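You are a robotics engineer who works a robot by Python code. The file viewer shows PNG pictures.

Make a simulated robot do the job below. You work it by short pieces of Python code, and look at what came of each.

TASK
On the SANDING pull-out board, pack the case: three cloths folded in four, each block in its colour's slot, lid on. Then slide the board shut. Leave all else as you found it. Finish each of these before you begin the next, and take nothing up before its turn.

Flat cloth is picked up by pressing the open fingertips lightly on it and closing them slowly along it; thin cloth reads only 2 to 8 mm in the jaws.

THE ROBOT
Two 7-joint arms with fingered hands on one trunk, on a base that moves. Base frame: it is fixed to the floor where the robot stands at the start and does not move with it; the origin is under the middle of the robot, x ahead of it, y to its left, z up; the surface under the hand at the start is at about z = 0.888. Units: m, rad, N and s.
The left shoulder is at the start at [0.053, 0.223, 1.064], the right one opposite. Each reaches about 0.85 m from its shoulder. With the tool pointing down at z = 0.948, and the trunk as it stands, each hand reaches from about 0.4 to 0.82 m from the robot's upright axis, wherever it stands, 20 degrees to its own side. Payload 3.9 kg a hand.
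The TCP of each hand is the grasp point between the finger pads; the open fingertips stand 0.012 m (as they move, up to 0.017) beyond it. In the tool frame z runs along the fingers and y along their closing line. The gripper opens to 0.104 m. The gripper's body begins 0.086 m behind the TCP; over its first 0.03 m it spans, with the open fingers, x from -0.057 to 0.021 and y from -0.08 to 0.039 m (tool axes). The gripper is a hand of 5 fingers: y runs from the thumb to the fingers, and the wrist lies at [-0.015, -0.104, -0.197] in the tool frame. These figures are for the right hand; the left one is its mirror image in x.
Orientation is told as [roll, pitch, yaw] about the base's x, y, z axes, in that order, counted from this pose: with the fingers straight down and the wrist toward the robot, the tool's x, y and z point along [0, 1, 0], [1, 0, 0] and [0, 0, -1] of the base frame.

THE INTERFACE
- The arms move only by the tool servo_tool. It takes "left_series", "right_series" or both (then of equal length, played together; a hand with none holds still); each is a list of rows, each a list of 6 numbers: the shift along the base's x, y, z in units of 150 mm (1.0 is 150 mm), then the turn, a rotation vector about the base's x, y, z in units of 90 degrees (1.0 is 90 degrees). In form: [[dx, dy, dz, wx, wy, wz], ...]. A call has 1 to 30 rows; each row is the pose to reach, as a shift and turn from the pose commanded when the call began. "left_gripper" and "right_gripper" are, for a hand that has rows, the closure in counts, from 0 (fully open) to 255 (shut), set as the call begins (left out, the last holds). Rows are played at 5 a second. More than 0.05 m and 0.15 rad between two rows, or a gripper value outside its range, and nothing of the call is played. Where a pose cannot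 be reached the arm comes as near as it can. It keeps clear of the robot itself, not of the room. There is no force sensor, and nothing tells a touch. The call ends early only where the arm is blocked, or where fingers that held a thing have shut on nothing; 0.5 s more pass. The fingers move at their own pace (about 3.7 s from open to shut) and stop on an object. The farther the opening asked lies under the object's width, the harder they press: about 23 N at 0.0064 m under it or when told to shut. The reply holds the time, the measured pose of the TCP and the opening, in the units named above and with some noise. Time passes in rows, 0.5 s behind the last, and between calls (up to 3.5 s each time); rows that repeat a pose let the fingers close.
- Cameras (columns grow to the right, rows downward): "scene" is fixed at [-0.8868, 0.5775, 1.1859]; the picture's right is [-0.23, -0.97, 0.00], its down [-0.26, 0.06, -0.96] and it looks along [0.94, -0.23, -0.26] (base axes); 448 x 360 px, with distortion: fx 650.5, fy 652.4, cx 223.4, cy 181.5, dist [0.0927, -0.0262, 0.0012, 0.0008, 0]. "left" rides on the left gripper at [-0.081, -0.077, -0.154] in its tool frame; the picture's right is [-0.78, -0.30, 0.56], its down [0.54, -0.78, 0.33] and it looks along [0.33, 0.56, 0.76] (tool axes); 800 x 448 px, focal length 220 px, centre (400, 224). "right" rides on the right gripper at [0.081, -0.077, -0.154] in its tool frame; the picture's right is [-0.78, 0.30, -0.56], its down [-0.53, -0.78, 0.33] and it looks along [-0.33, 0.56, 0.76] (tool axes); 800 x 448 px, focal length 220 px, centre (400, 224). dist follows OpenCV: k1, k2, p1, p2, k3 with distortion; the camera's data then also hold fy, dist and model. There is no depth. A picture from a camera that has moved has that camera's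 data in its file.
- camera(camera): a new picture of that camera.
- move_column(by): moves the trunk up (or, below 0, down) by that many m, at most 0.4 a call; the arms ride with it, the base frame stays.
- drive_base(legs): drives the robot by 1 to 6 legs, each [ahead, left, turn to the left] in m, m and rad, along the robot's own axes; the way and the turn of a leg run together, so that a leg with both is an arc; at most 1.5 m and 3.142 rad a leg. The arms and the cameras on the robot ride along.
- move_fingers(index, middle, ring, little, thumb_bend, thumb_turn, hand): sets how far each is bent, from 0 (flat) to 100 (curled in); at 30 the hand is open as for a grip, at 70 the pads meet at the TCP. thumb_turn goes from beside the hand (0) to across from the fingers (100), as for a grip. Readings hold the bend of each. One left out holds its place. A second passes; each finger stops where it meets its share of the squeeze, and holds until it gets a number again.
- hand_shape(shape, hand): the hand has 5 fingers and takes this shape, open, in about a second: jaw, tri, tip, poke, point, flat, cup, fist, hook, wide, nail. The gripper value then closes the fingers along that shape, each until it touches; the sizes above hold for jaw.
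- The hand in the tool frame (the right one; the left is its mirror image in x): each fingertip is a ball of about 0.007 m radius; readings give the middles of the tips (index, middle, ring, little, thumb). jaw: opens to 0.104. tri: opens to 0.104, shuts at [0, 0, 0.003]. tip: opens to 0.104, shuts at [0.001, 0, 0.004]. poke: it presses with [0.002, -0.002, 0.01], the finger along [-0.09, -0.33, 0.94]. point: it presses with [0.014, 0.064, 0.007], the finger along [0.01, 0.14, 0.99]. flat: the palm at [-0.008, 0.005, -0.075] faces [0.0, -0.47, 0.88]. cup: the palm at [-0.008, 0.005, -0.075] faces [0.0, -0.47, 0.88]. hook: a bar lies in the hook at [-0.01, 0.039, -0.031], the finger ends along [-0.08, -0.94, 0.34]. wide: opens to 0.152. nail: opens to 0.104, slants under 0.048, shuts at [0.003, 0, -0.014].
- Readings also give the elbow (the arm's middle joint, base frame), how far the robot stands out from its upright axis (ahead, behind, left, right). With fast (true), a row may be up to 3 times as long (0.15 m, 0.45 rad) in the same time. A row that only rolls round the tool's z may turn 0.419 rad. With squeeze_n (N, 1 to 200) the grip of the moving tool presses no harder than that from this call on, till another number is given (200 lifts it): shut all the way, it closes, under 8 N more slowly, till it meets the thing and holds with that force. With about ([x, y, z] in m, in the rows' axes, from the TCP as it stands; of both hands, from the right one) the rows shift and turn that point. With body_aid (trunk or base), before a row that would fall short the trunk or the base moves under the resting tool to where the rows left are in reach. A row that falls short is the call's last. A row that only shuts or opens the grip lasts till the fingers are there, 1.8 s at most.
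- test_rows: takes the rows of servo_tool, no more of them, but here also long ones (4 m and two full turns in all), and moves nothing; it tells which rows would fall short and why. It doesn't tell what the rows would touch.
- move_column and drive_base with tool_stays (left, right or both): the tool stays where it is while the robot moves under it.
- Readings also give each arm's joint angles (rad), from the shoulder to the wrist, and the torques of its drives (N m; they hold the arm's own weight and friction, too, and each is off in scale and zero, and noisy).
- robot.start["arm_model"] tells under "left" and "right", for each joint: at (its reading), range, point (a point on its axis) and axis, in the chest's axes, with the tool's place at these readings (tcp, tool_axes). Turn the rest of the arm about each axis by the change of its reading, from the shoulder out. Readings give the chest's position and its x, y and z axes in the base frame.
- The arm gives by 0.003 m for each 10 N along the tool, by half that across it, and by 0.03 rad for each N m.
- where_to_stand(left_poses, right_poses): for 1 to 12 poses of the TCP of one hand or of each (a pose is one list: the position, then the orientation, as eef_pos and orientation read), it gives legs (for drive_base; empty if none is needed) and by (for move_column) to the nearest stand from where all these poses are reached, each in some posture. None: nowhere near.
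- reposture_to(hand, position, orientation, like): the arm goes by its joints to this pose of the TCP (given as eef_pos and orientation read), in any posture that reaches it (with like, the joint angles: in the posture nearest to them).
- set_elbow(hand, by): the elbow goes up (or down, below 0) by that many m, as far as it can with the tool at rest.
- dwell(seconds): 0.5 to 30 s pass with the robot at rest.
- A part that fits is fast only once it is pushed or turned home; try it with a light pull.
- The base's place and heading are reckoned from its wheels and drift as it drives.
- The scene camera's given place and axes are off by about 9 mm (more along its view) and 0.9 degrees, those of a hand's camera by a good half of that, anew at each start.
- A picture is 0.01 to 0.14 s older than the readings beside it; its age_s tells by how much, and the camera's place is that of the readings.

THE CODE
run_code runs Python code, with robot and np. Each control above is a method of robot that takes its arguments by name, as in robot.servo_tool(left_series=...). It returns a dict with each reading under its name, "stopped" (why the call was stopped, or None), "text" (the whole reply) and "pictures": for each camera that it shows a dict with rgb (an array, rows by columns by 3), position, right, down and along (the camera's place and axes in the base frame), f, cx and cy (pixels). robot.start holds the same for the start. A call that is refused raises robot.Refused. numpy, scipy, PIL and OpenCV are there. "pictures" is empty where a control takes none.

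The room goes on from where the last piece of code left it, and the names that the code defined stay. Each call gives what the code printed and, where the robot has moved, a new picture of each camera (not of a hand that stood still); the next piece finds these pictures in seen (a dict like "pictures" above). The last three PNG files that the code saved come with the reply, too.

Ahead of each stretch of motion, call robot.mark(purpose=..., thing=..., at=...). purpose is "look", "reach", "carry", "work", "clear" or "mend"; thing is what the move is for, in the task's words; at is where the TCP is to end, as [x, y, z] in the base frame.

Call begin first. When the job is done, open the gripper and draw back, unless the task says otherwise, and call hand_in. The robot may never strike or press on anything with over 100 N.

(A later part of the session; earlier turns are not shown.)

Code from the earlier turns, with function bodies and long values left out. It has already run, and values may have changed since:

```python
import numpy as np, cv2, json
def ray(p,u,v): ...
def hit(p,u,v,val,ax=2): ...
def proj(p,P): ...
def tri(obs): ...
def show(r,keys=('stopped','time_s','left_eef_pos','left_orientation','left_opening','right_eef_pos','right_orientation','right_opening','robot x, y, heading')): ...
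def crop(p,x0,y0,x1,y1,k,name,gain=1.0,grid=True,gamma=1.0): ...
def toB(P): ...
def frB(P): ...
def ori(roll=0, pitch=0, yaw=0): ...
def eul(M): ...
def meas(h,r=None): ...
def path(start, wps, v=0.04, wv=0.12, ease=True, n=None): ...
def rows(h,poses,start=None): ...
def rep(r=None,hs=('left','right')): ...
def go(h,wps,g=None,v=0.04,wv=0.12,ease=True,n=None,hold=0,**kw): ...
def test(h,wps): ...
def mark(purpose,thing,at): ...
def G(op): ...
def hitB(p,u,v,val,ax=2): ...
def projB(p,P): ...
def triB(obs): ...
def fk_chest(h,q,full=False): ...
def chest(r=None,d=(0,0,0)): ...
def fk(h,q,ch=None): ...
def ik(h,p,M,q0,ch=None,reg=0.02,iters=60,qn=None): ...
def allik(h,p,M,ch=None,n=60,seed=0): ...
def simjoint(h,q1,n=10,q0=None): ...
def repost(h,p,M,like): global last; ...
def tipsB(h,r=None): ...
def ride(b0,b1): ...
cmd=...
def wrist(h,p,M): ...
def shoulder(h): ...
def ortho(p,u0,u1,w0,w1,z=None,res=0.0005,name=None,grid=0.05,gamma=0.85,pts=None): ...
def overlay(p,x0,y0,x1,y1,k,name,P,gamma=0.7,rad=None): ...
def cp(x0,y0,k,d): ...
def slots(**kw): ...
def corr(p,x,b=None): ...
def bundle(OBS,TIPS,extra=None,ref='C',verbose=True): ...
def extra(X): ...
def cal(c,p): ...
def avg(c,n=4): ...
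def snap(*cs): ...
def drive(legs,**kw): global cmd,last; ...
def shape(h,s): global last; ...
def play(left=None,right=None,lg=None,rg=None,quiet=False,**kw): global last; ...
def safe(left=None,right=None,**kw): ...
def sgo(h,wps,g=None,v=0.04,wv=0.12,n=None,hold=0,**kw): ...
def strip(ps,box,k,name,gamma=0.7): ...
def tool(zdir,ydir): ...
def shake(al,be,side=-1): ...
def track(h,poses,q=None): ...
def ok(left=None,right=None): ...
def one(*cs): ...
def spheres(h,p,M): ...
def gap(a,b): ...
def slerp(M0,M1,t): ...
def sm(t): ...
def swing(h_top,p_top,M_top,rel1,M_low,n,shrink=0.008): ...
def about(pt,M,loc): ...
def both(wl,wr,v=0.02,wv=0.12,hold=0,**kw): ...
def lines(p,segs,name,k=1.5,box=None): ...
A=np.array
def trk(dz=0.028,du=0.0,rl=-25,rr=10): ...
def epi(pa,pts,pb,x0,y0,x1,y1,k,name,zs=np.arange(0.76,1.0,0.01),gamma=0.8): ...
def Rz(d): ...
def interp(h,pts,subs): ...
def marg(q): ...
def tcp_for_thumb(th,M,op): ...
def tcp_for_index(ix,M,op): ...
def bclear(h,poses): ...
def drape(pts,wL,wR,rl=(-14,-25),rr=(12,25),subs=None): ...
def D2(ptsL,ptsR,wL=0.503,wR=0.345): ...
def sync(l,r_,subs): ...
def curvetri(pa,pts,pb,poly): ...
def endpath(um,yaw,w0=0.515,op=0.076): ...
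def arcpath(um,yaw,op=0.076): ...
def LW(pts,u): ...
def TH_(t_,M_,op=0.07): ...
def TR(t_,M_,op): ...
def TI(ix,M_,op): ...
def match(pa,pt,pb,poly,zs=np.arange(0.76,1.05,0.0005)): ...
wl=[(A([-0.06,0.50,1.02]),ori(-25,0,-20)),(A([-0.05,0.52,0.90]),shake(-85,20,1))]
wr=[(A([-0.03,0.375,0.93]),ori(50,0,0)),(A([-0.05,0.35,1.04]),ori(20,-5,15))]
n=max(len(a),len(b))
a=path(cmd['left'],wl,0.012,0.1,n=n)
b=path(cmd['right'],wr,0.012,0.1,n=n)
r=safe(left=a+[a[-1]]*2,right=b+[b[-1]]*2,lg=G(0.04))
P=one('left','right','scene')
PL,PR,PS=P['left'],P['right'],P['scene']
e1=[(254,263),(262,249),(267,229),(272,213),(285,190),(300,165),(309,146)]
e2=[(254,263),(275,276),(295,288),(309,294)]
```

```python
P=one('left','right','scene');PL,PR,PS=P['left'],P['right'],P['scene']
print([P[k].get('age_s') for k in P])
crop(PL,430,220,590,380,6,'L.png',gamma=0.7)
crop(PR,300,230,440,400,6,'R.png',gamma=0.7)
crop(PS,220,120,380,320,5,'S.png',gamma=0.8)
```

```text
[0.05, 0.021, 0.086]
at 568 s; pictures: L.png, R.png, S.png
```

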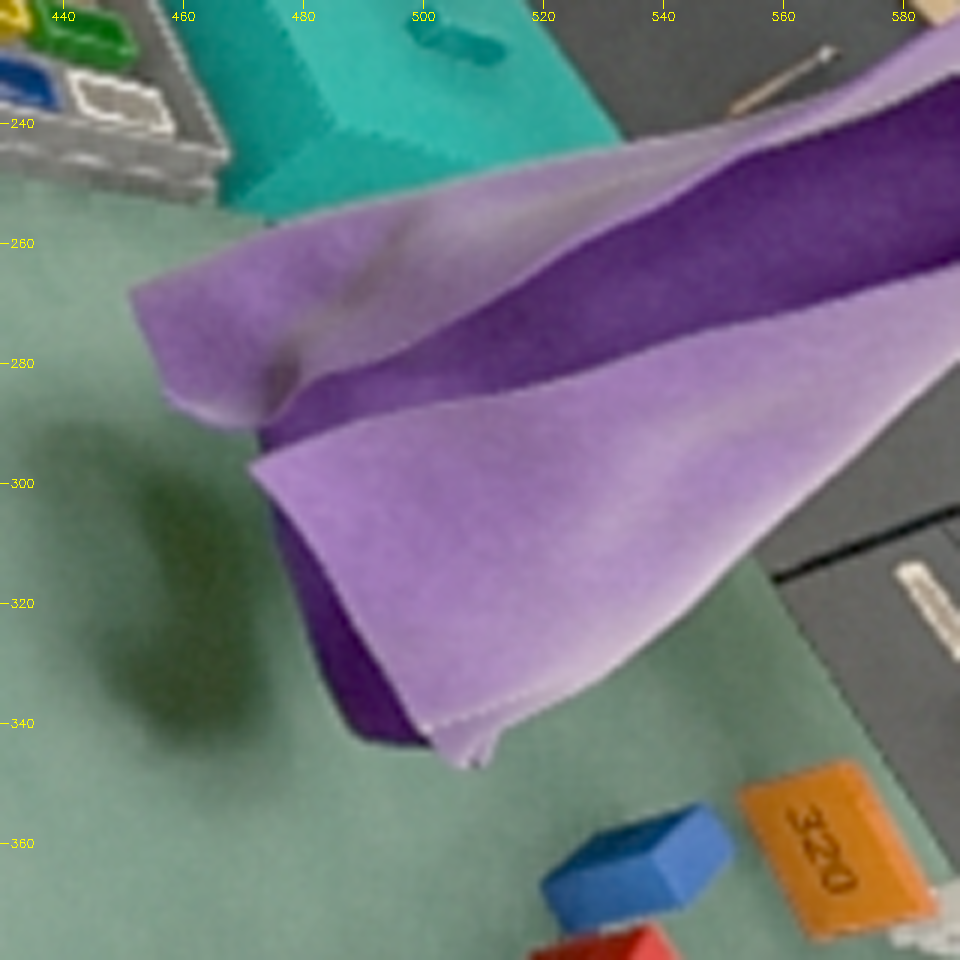

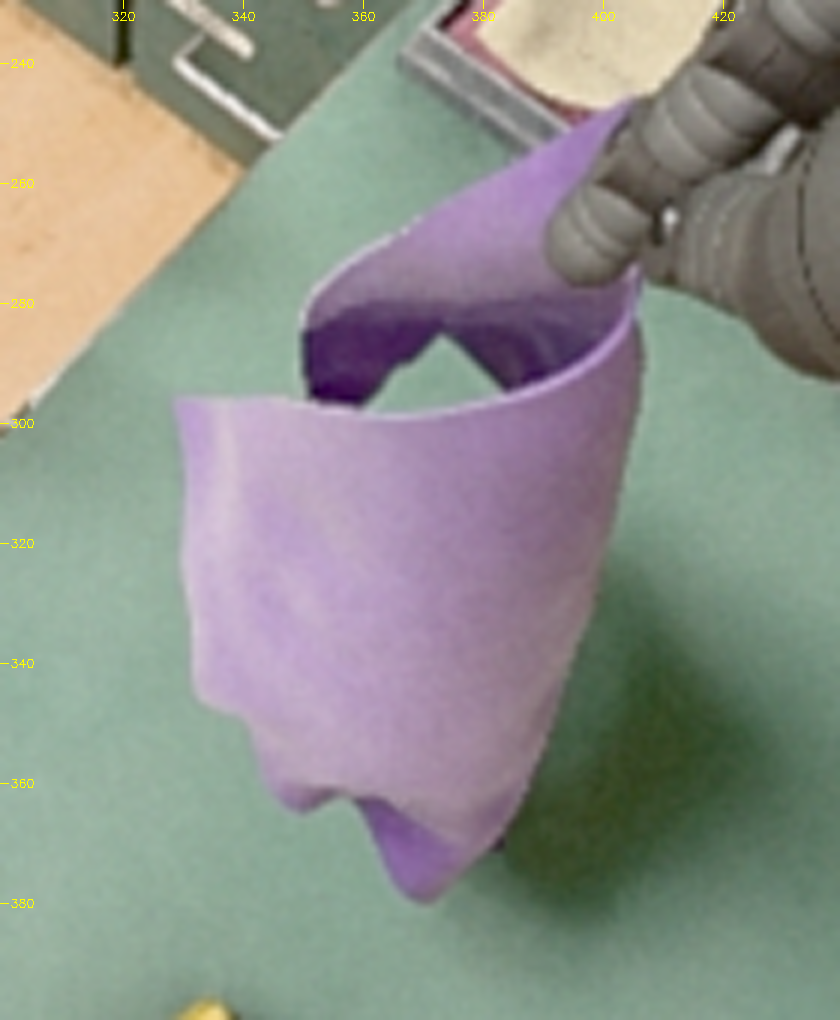

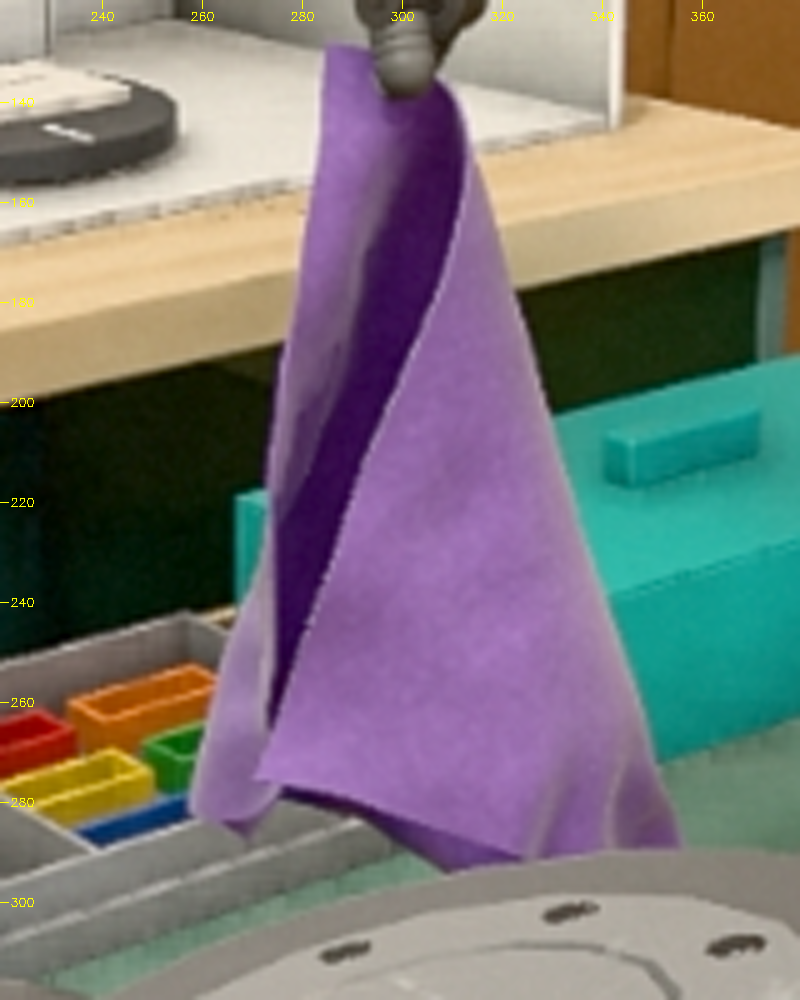

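```python
print('K',triB([(PL,471,297),(PS,270.5,275),(PR,328.5,296)]))
print('K2',triB([(PL,451,268),(PS,269,287)]),triB([(PL,451,268),(PS,257.5,281)]),triB([(PL,457,285),(PS,257.5,281)]))
e1=[(270.5,275),(281,247),(292,213),(305,183),(312,160),(312,146)]
for pt in [(480,293),(495,288.5),(520,284),(550,274),(585,264.5)]: print('side',match(PL,pt,PS,e1))
e1=[(328.5,296),(345,296.5),(362,299),(380,297),(395,291),(404,282)]
for pt in [(480,293),(495,288.5),(520,284),(550,274),(585,264.5)]: print('sideR',match(PL,pt,PR,e1))
e2=[(270.5,275),(290,280),(322,291)]
for pt in [(477,303),(483,313),(490,325),(499,339)]: print('low',match(PL,pt,PS,e2))
e2=[(328.5,296),(330,310),(330,325),(332,345)]
for pt in [(477,303),(483,313),(490,325),(499,339)]: print('lowR',match(PL,pt,PR,e2))
```

```text
K (array([-0.0655,  0.4073,  0.88  ]), array([5.2, 4.5, 2.2]))
K2 (array([0.019 , 0.3369, 0.8153]), array([0.3, 0.4])) (array([0.0029, 0.3684, 0.8385]), array([0.2, 0.2])) (array([-0.0362,  0.3983,  0.86  ]), array([0.7, 0.7]))
side (array([-0.056 ,  0.3905,  0.88  ]), np.float64(0.2))
side (array([-0.0578,  0.3837,  0.8965]), np.float64(0.0))
side (array([-0.065 ,  0.3792,  0.923 ]), np.float64(0.3))
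side (array([-0.0671,  0.3681,  0.951 ]), np.float64(0.3))
side (array([-0.0707,  0.3551,  0.979 ]), np.float64(0.4))
sideR (array([-0.057 ,  0.3937,  0.882 ]), np.float64(0.1))
sideR (array([-0.0589,  0.3874,  0.8985]), np.float64(0.1))
sideR (array([-0.0659,  0.3826,  0.9245]), np.float64(0.2))
sideR (array([-0.0671,  0.3681,  0.951 ]), np.float64(0.0))
sideR (array([-0.0719,  0.3604,  0.98  ]), np.float64(0.0))
low (array([-0.0676,  0.4032,  0.879 ]), np.float64(1.6))
low (array([-0.0818,  0.4139,  0.888 ]), np.float64(0.5))
low (array([-0.0955,  0.421 ,  0.8945]), np.float64(0.0))
low (array([-0.1085,  0.4184,  0.8955]), np.float64(0.0))
lowR (array([-0.069 ,  0.4084,  0.8825]), np.float64(0.2))
lowR (array([-0.0782,  0.3974,  0.877 ]), np.float64(0.0))
lowR (array([-0.0898,  0.3862,  0.8715]), np.float64(0.1))
lowR (array([-0.1038,  0.3713,  0.865 ]), np.float64(0.1))
at 568 s; pictures: none, as the robot has not moved
```

```python
e3=[(275,277),(274,265),(274,240),(274,215),(277,190),(281,170),(285,129)]
for pt in [(473,290),(482,283),(500,277),(520,266),(550,247),(585,233)]: print('far',match(PL,pt,PS,e3))
e3=[(350,296),(350,282),(357,274),(375,262),(404,246)]
for pt in [(473,290),(482,283),(500,277),(520,266),(550,247),(585,233)]: print('farR',match(PL,pt,PR,e3))
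print(triB([(PL,471,297),(PS,270.5,275)]),triB([(PL,471,297),(PR,328.5,296)]),triB([(PS,270.5,275),(PR,328.5,296)]))
for al in (-115,-125,-135):
    print(al,ok(left=path(cmd['left'],[(A([-0.04,0.43,0.905]),shake(al,20,1)),(A([-0.072,0.383,0.892]),shake(al,20,1))],0.02,0.1)))
```

```text
far (array([-0.0441,  0.3766,  0.8635]), np.float64(0.1))
far (array([-0.0425,  0.3767,  0.88  ]), np.float64(0.1))
far (array([-0.0491,  0.3821,  0.908 ]), np.float64(0.1))
far (array([-0.0498,  0.382 ,  0.9345]), np.float64(0.3))
far (array([-0.0466,  0.3757,  0.9685]), np.float64(0.2))
far (array([-0.0502,  0.371 ,  0.999 ]), np.float64(0.7))
farR (array([-0.0475,  0.3864,  0.87  ]), np.float64(0.6))
farR (array([-0.0468,  0.3892,  0.8875]), np.float64(0.1))
farR (array([-0.0511,  0.3881,  0.911 ]), np.float64(0.4))
farR (array([-0.0527,  0.3909,  0.938 ]), np.float64(0.5))
farR (array([-0.0492,  0.3838,  0.9705]), np.float64(0.4))
farR (array([-0.0527,  0.3791,  1.    ]), np.float64(1.4))
(array([-0.0567,  0.3952,  0.8724]), array([2.2, 2.2])) (array([-0.0641,  0.4102,  0.8791]), array([3. , 2.4])) (array([-0.0701,  0.4072,  0.8836]), array([2. , 1.8]))
-115 left hand would fall short: row 1, 2, 3, 4, 5, 6, 7, 8, 9, 10 (row 1: joint 3, 5 at its end (1 is at the shoulder); short by 0.004 m and 0.035 rad; another posture of the arm reaches the last pose; with body_aid the robot looks fo
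-125 left hand would fall short: row 1, 2, 3, 4, 5, 6, 7, 8, 9, 10, 11 (row 1: joint 3, 5 at its end (1 is at the shoulder); short by 0.004 m and 0.035 rad; another posture of the arm reaches the last pose; with body_aid the robot look
-135 left hand would fall short: row 2, 3, 4, 5, 6, 7, 8, 9, 10, 11, 12, 13 (row 2: joint 3, 5 at its end (1 is at the shoulder); short by 0.012 m and 0.122 rad; another posture of the arm reaches the last pose; with body_aid the robot
at 571 s; pictures: scene
```

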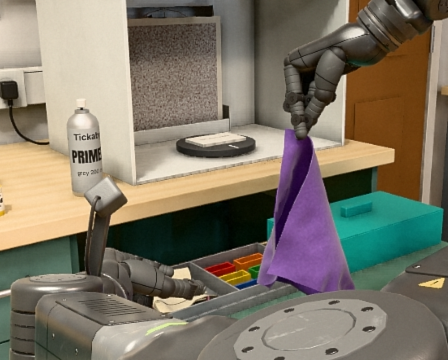

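```python
for be in (30,40):
  for al in (-90,-100,-110,-120):
    ps=path(cmd['left'],[(A([-0.085,0.40,0.975]),shake(-82,be,1)),(A([-0.08,0.35,0.965]),shake(-82,be,1)),(A([-0.074,0.374,0.893]),shake(al,be,1))],0.02,0.1)
    print(be,al,round(min(gap(x,cmd['right']) for x in ps),3),ok(left=ps)[:150])
P=one('left','right','scene');PL,PR,PS=P['left'],P['right'],P['scene']
crop(PL,430,170,660,380,5,'L.png',gamma=0.7)
crop(PR,300,230,440,400,6,'R.png',gamma=0.7)
crop(PS,220,120,380,320,5,'S.png',gamma=0.8)
```

```text
30 -90 0.045 OK
30 -100 0.045 OK
30 -110 0.044 OK
30 -120 0.044 OK
40 -90 0.039 OK
40 -100 0.039 OK
40 -110 0.038 OK
40 -120 0.037 OK
at 571 s; pictures: scene, L.png, R.png, S.png
```

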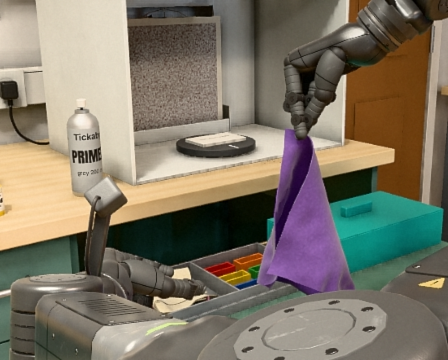

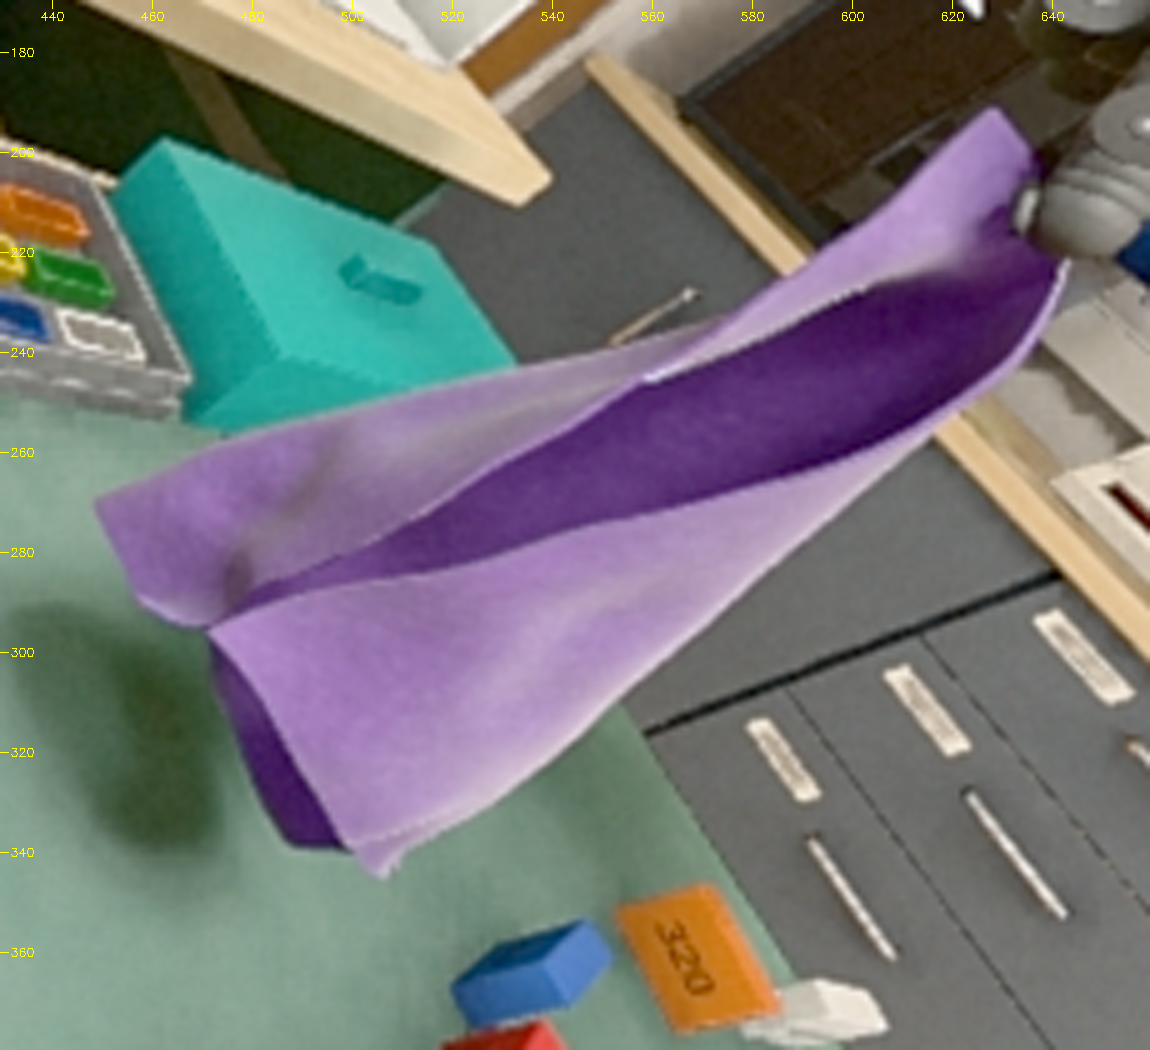

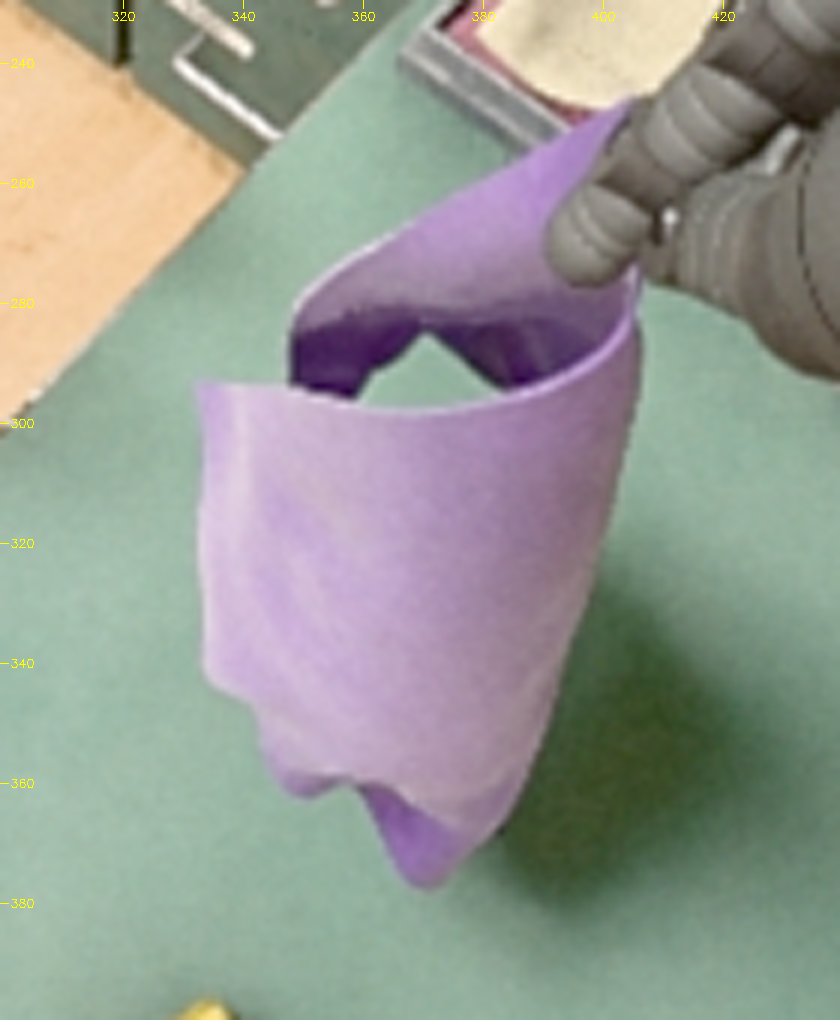

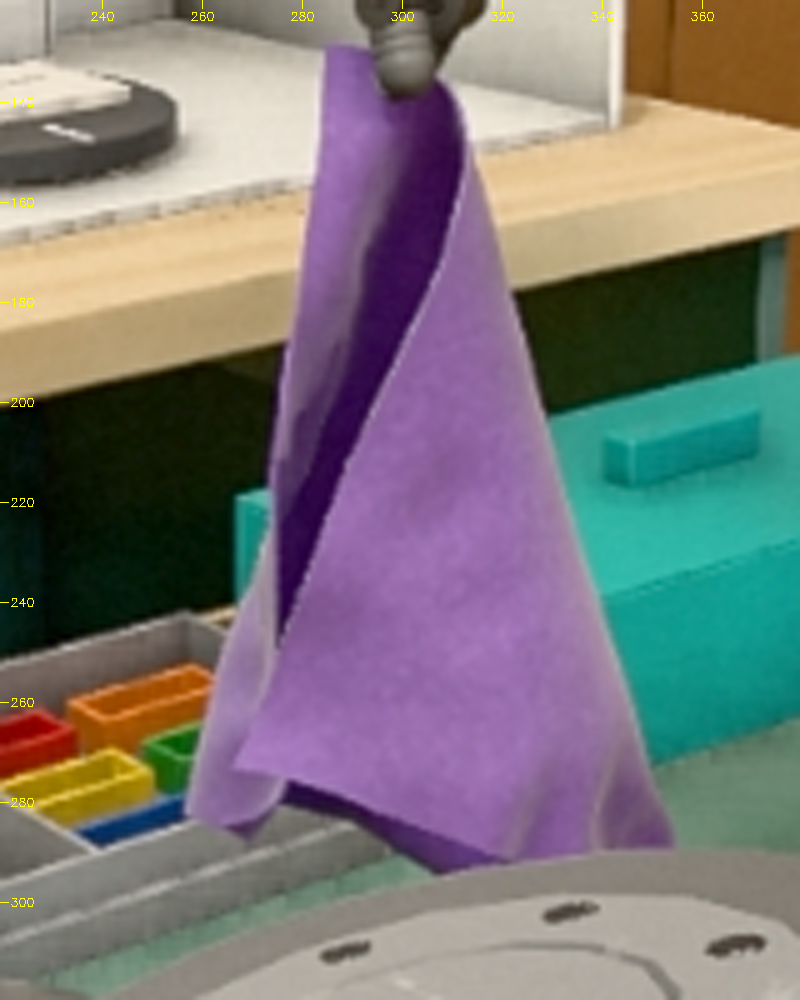

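```python
print(projB(PL,tipsB('right')[0]),projB(PS,tipsB('right')[0]))
tg=A([-0.0755,0.349,0.958])
mark('mend','purple cloth (second corner)',tg)
r=sgo('left',[(A([-0.094,0.40,0.972]),shake(-72,30,1)),(tg,shake(-72,30,1))],v=0.02,g=G(0.036),hold=1)
P=one('left','right','scene');PL,PR,PS=P['left'],P['right'],P['scene']
crop(PL,330,130,660,400,3,'L.png',gamma=0.7)
crop(PR,260,200,440,400,5,'R.png',gamma=0.7)
crop(PS,220,120,380,320,5,'S.png',gamma=0.8)
print(tipsB('left')[[0,4]])
```

```text
[[648.2781 215.0954]] [[298.5768 134.0587]]
t 573.7 stopped: None
  left [-0.0756  0.3488  0.9584] [-59.9   0.2  17.9] open 0.0351 err [-0.1 -0.2  0.4] elbow [-0.447  0.695  1.062] 
     q [1.861, 1.627, -1.798, 2.461, 0.857, -0.468, 1.95] tq [8.2, -1.43, 7.55, 0.63, -0.19, 0.57, -0.15]
[[-0.0504  0.3537  0.9561]
 [-0.0996  0.3389  0.9568]]
at 574 s; pictures: scene, left, L.png, R.png, S.png
```

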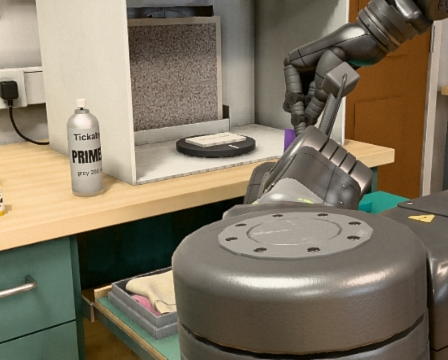

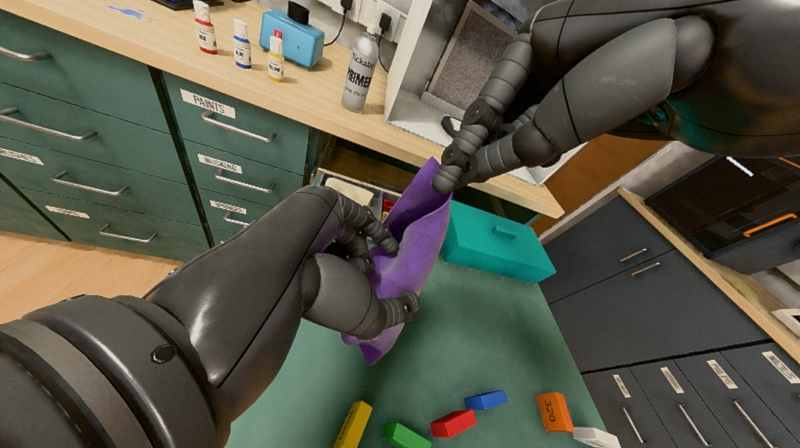

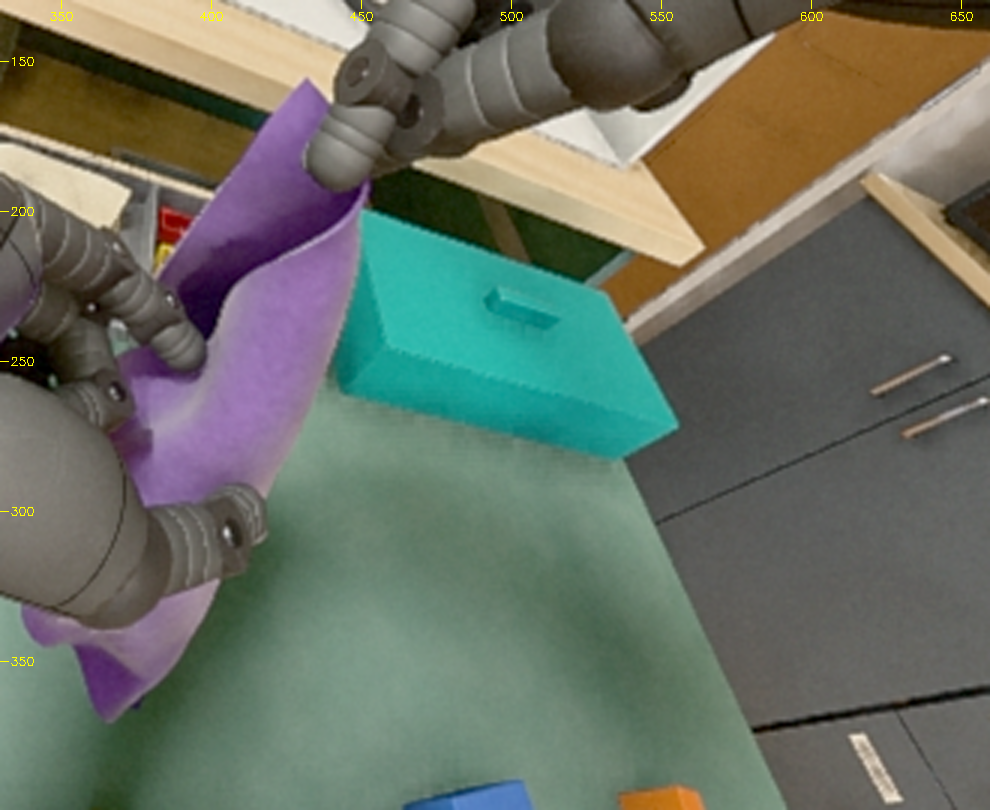

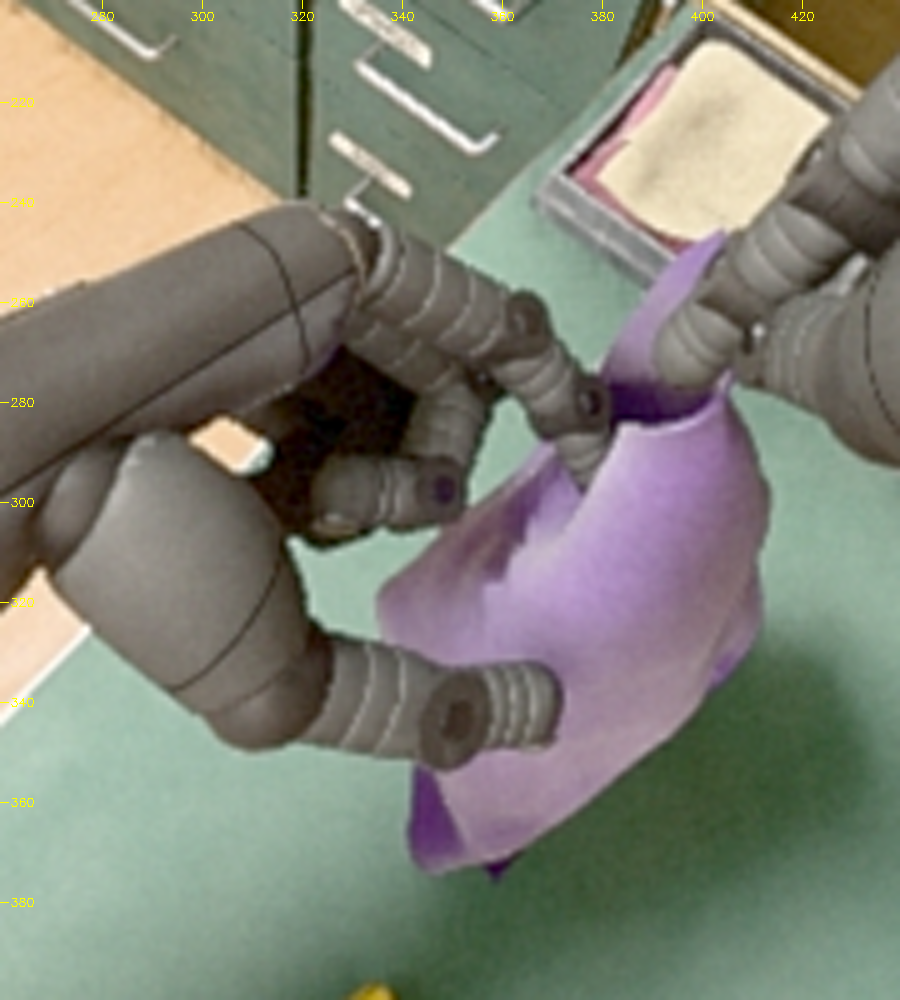

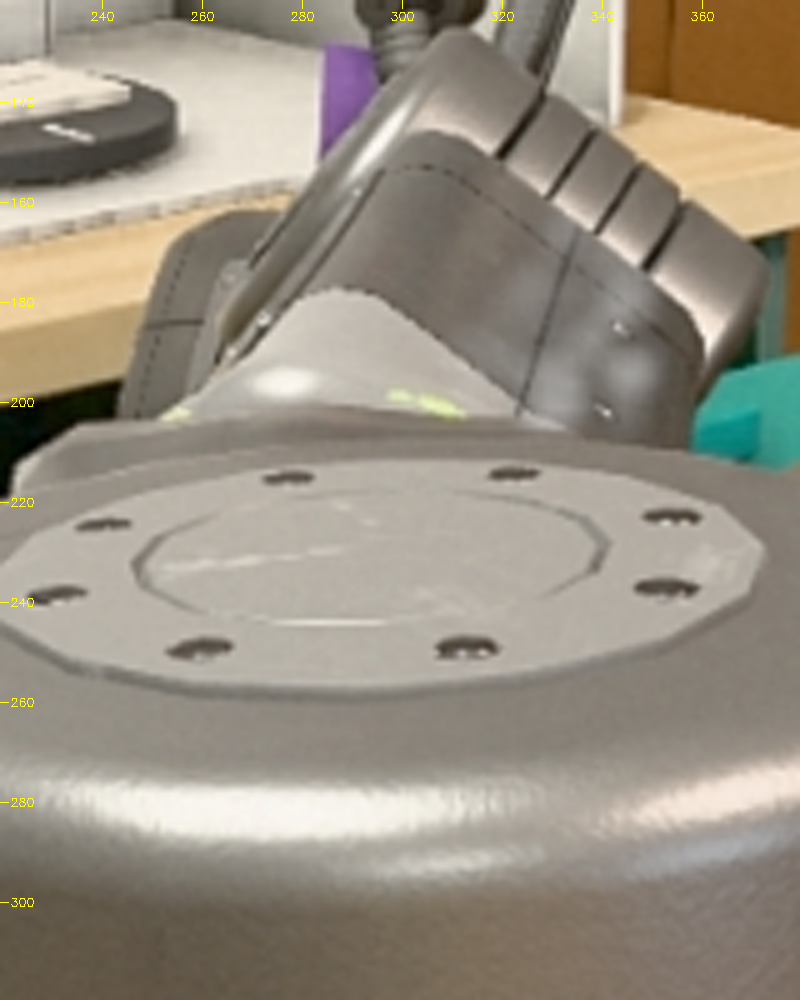

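```python
P=one('left','right');PL,PR=P['left'],P['right']
crop(PL,340,150,470,290,7,'L.png',gamma=0.6)
crop(PR,320,235,430,345,9,'R.png',gamma=0.6)
for h in('left','right'): print(h,projB(PL,tipsB(h)[[0,4]]),projB(PR,tipsB(h)[[0,4]]))
```

```text
left [[393.7833 247.4104]
 [411.4133 302.9749]] [[378.4183 293.0818]
 [363.0288 340.2073]]
right [[447.3977 183.0761]
 [450.8364 180.8266]] [[396.5991 269.7752]
 [408.847  267.1489]]
at 578 s; pictures: L.png, R.png
```

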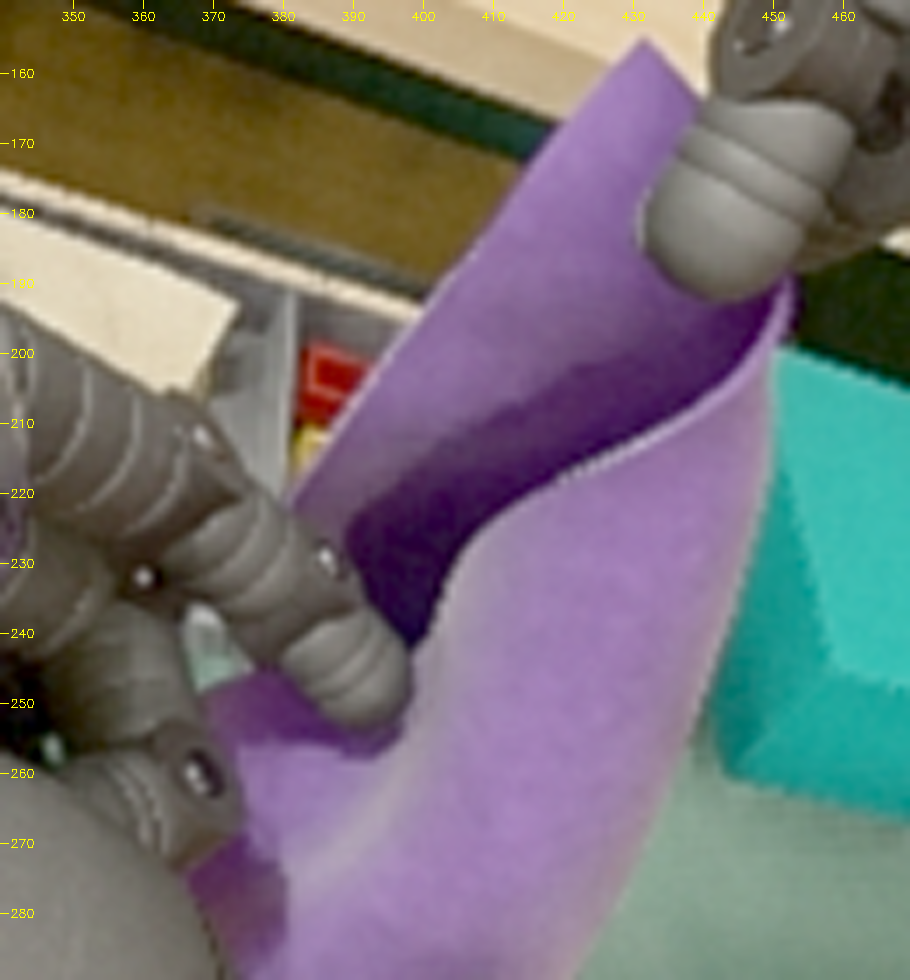

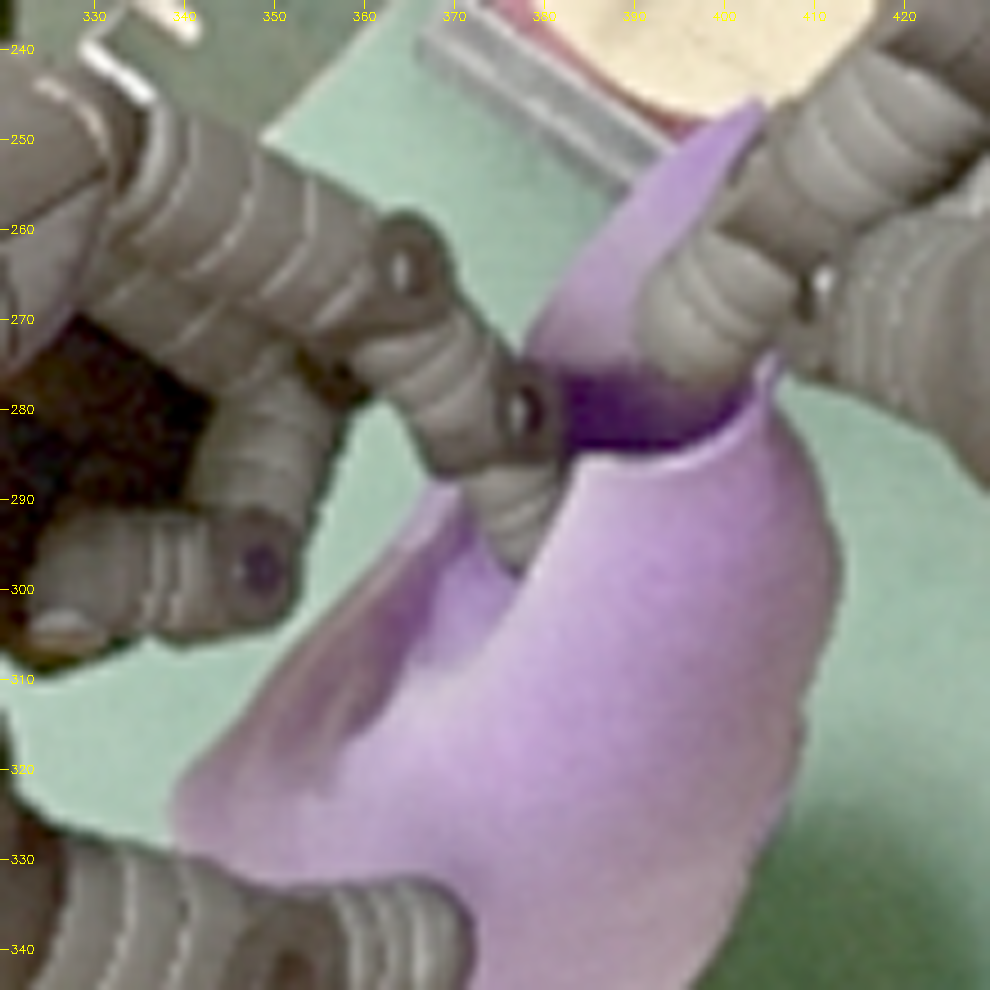

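```python
eN=[(405,275),(404,281),(398,285),(391,286),(383,285)]
for pt in [(451,194),(445,204),(435,210),(420,217),(408,225),(403,233),(400,241)]: print('near',match(PL,pt,PR,eN,zs=np.arange(0.94,1.05,0.0005)))
eF=[(404,246),(392,253),(384,262),(378,273)]
for pt in [(431,155.5),(418,169),(405,187),(392,204),(381,221)]: print('far',match(PL,pt,PR,eF,zs=np.arange(0.94,1.06,0.0005)))
print(tipsB('left')[[0,4]],tipsB('right')[[0,4]])
print(triB([(PL,391.5,247),(PR,376.5,293)]),triB([(PL,443,182),(PR,397,270)]))
```

```text
near (array([-0.0533,  0.3421,  1.031 ]), np.float64(0.2))
near (array([-0.0525,  0.3405,  1.021 ]), np.float64(0.1))
near (array([-0.0449,  0.3396,  1.007 ]), np.float64(0.1))
near (array([-0.0297,  0.3387,  0.982 ]), np.float64(0.0))
near (array([-0.015 ,  0.337 ,  0.9535]), np.float64(0.1))
near (array([-0.0181,  0.3381,  0.943 ]), np.float64(0.0))
near (array([-0.0274,  0.3404,  0.94  ]), np.float64(3.4))
far (array([-0.0317,  0.3606,  1.041 ]), np.float64(2.8))
far (array([-0.0198,  0.3597,  1.021 ]), np.float64(0.3))
far (array([-0.0315,  0.3659,  1.009 ]), np.float64(0.0))
far (array([-0.0304,  0.3683,  0.9875]), np.float64(0.1))
far (array([-0.0269,  0.3687,  0.9605]), np.float64(0.1))
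[[-0.0504  0.3537  0.9561]
 [-0.0996  0.3389  0.9568]] [[-0.0575  0.3516  1.0403]
 [-0.0459  0.3441  1.0361]]
(array([-0.0515,  0.3559,  0.9568]), array([0.6, 0.4])) (array([-0.0552,  0.3521,  1.0378]), array([1.9, 1.4]))
at 578 s; pictures: none, as the robot has not moved
```

```python
M=shake(-72,26,1)
tg=A([-0.072,0.359,0.992])
mark('mend','purple cloth (second corner)',tg)
r=safe(left=interp('left',[(A([-0.073,0.362,0.968]),shake(-72,28,1)),(tg,M),(tg,M)],[2,3,1]))
P=one('left','right');PL,PR=P['left'],P['right']
crop(PL,320,170,480,380,5,'L.png',gamma=0.6)
crop(PR,300,230,440,390,6,'R.png',gamma=0.6)
print(tipsB('left')[[0,4]],gap(cmd['left'],cmd['right']))
```

```text
t 579.2 stopped: None
  left [-0.0718  0.359   0.992 ] [-63.8   0.   18. ] open 0.0351 err [0.2 0.  0. ] elbow [-0.459  0.696  1.061] 
     q [1.873, 1.665, -1.712, 2.433, 1.073, -0.435, 1.813] tq [8.4, -2.46, 7.71, 0.13, -0.26, 0.64, -0.03]
[[-0.0465  0.3638  0.99  ]
 [-0.0957  0.349   0.9905]] 0.029254324463537998
at 579 s; pictures: scene, left, L.png, R.png
```

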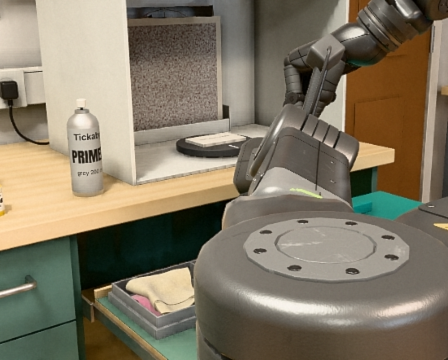

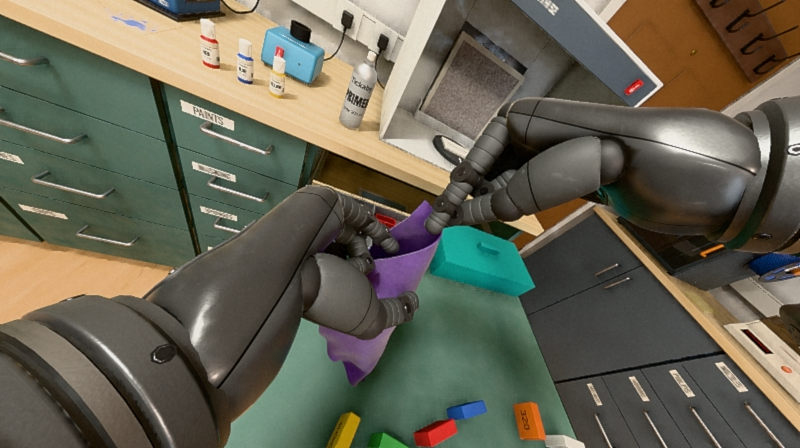

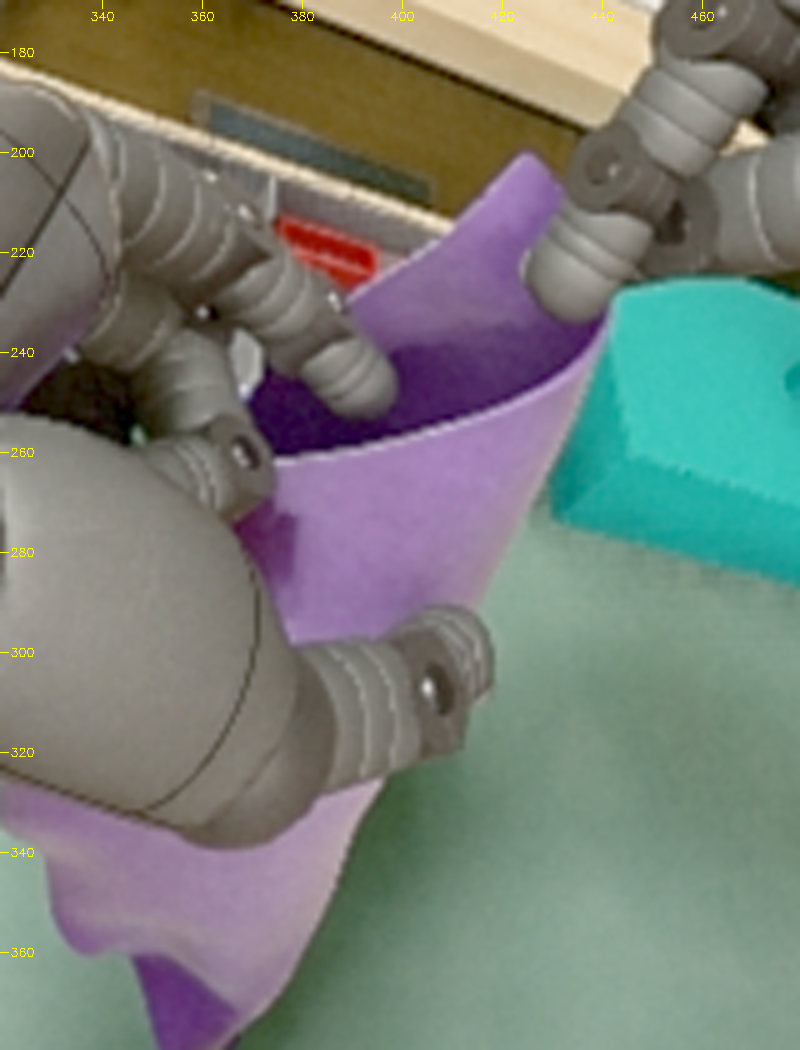

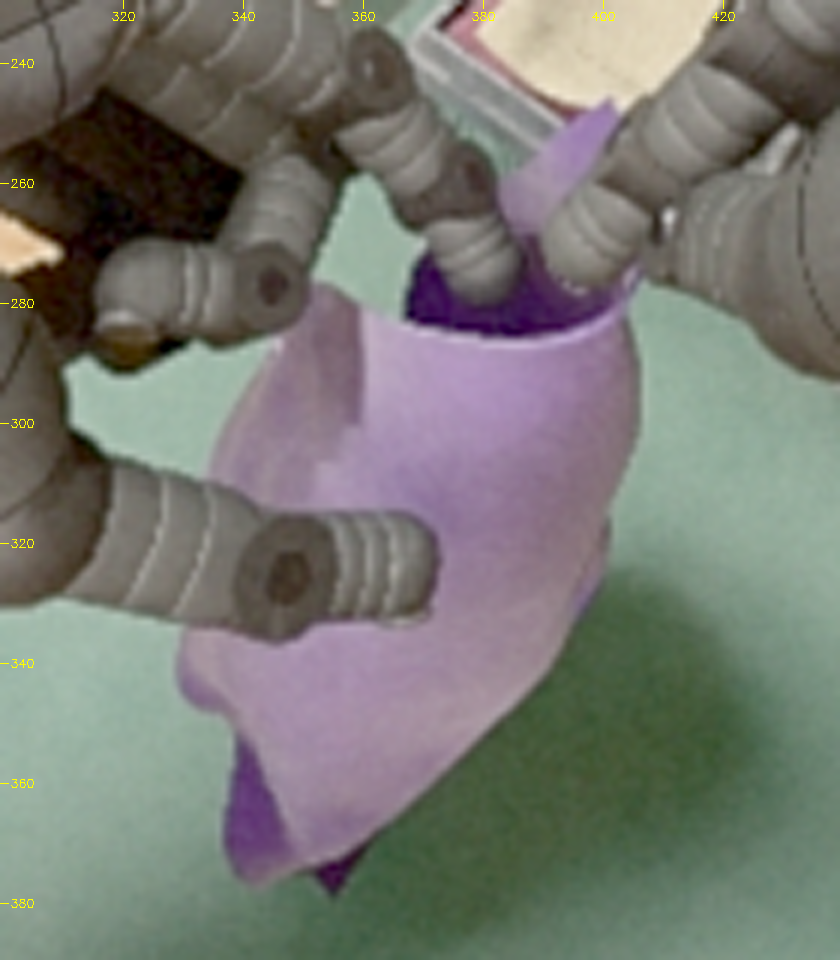

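```python
P=one('left','right');PL,PR=P['left'],P['right']
crop(PL,300,200,460,400,5,'L.png',gamma=0.6)
crop(PR,300,230,440,390,6,'R.png',gamma=0.6)
for pt,z in [((352,276),0.875),((360,282),0.92),((372,286),0.95),((388,287),0.985),((335,305),0.865),((329,340),0.85)]: print(pt,hitB(PR,*pt,z,2))
```

```text
(352, 276) [-0.0222  0.4032  0.875 ]
(360, 282) [-0.0393  0.3826  0.92  ]
(372, 286) [-0.0457  0.3649  0.95  ]
(388, 287) [-0.0501  0.3488  0.985 ]
(335, 305) [-0.068   0.3961  0.865 ]
(329, 340) [-0.1051  0.3733  0.85  ]
at 583 s; pictures: L.png, R.png
```

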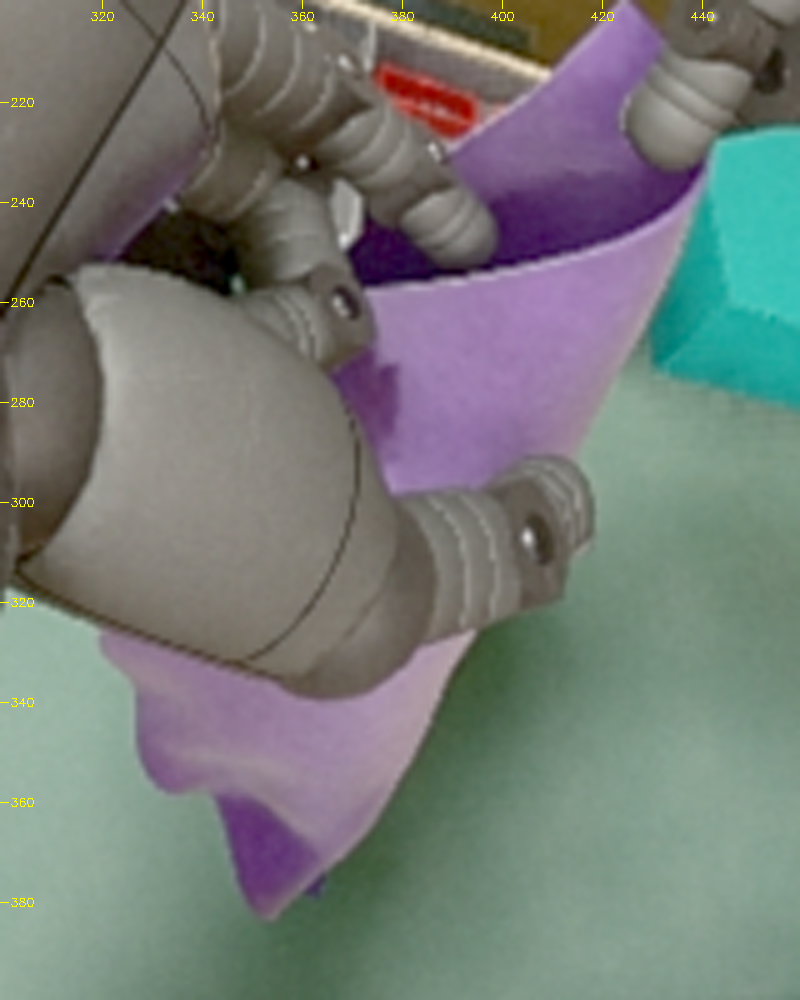

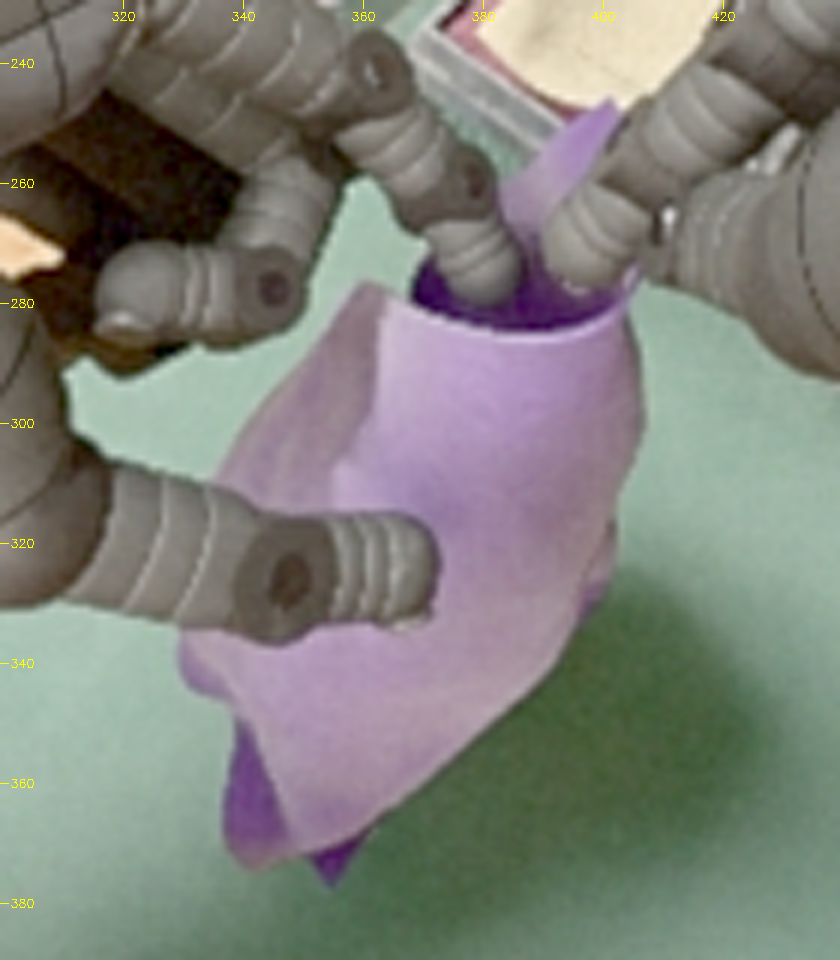

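```python
def LI(pt,al,be,half=0.0255):
    a=np.radians(al+90);M=shake(al,be,1)
    return (A(pt)-half*A([np.cos(a),np.sin(a),0])+A([0,0,0.002]),M)
wp=[LI((-0.042,0.354,0.984),-78,27),LI((-0.039,0.354,0.955),-92,29),LI((-0.039,0.362,0.925),-108,30),LI((-0.042,0.370,0.899),-118,30)]
ps=interp('left',wp,[2,4,4,4]);ps+=[ps[-1]]
print(min(gap(x,cmd['right']) for x in ps),ps[-1][0])
mark('mend','purple cloth (second corner)',ps[-1][0])
r=safe(left=ps)
P=one('left','right','scene');PL,PR,PS=P['left'],P['right'],P['scene']
crop(PL,320,170,560,400,4,'L.png',gamma=0.6)
crop(PR,290,220,440,390,6,'R.png',gamma=0.6)
print(tipsB('left')[[0,4]])
```

```text
0.023494447660126663 [-0.0645  0.382   0.901 ]
t 586.0 stopped: None
  left [-0.0647  0.3812  0.9006] [-60.1  -0.1 -27.9] open 0.0351 err [-0.2 -0.7 -0.4] elbow [-0.354  0.681  1.061] 
     q [1.726, 1.335, -1.822, 1.726, 2.768, -0.901, -0.325] tq [15.36, -1.1, 9.13, 0.21, 0.76, 0.05, -0.01]
[[-0.0436  0.3666  0.8984]
 [-0.0885  0.3916  0.8989]]
at 586 s; pictures: scene, left, L.png, R.png
```

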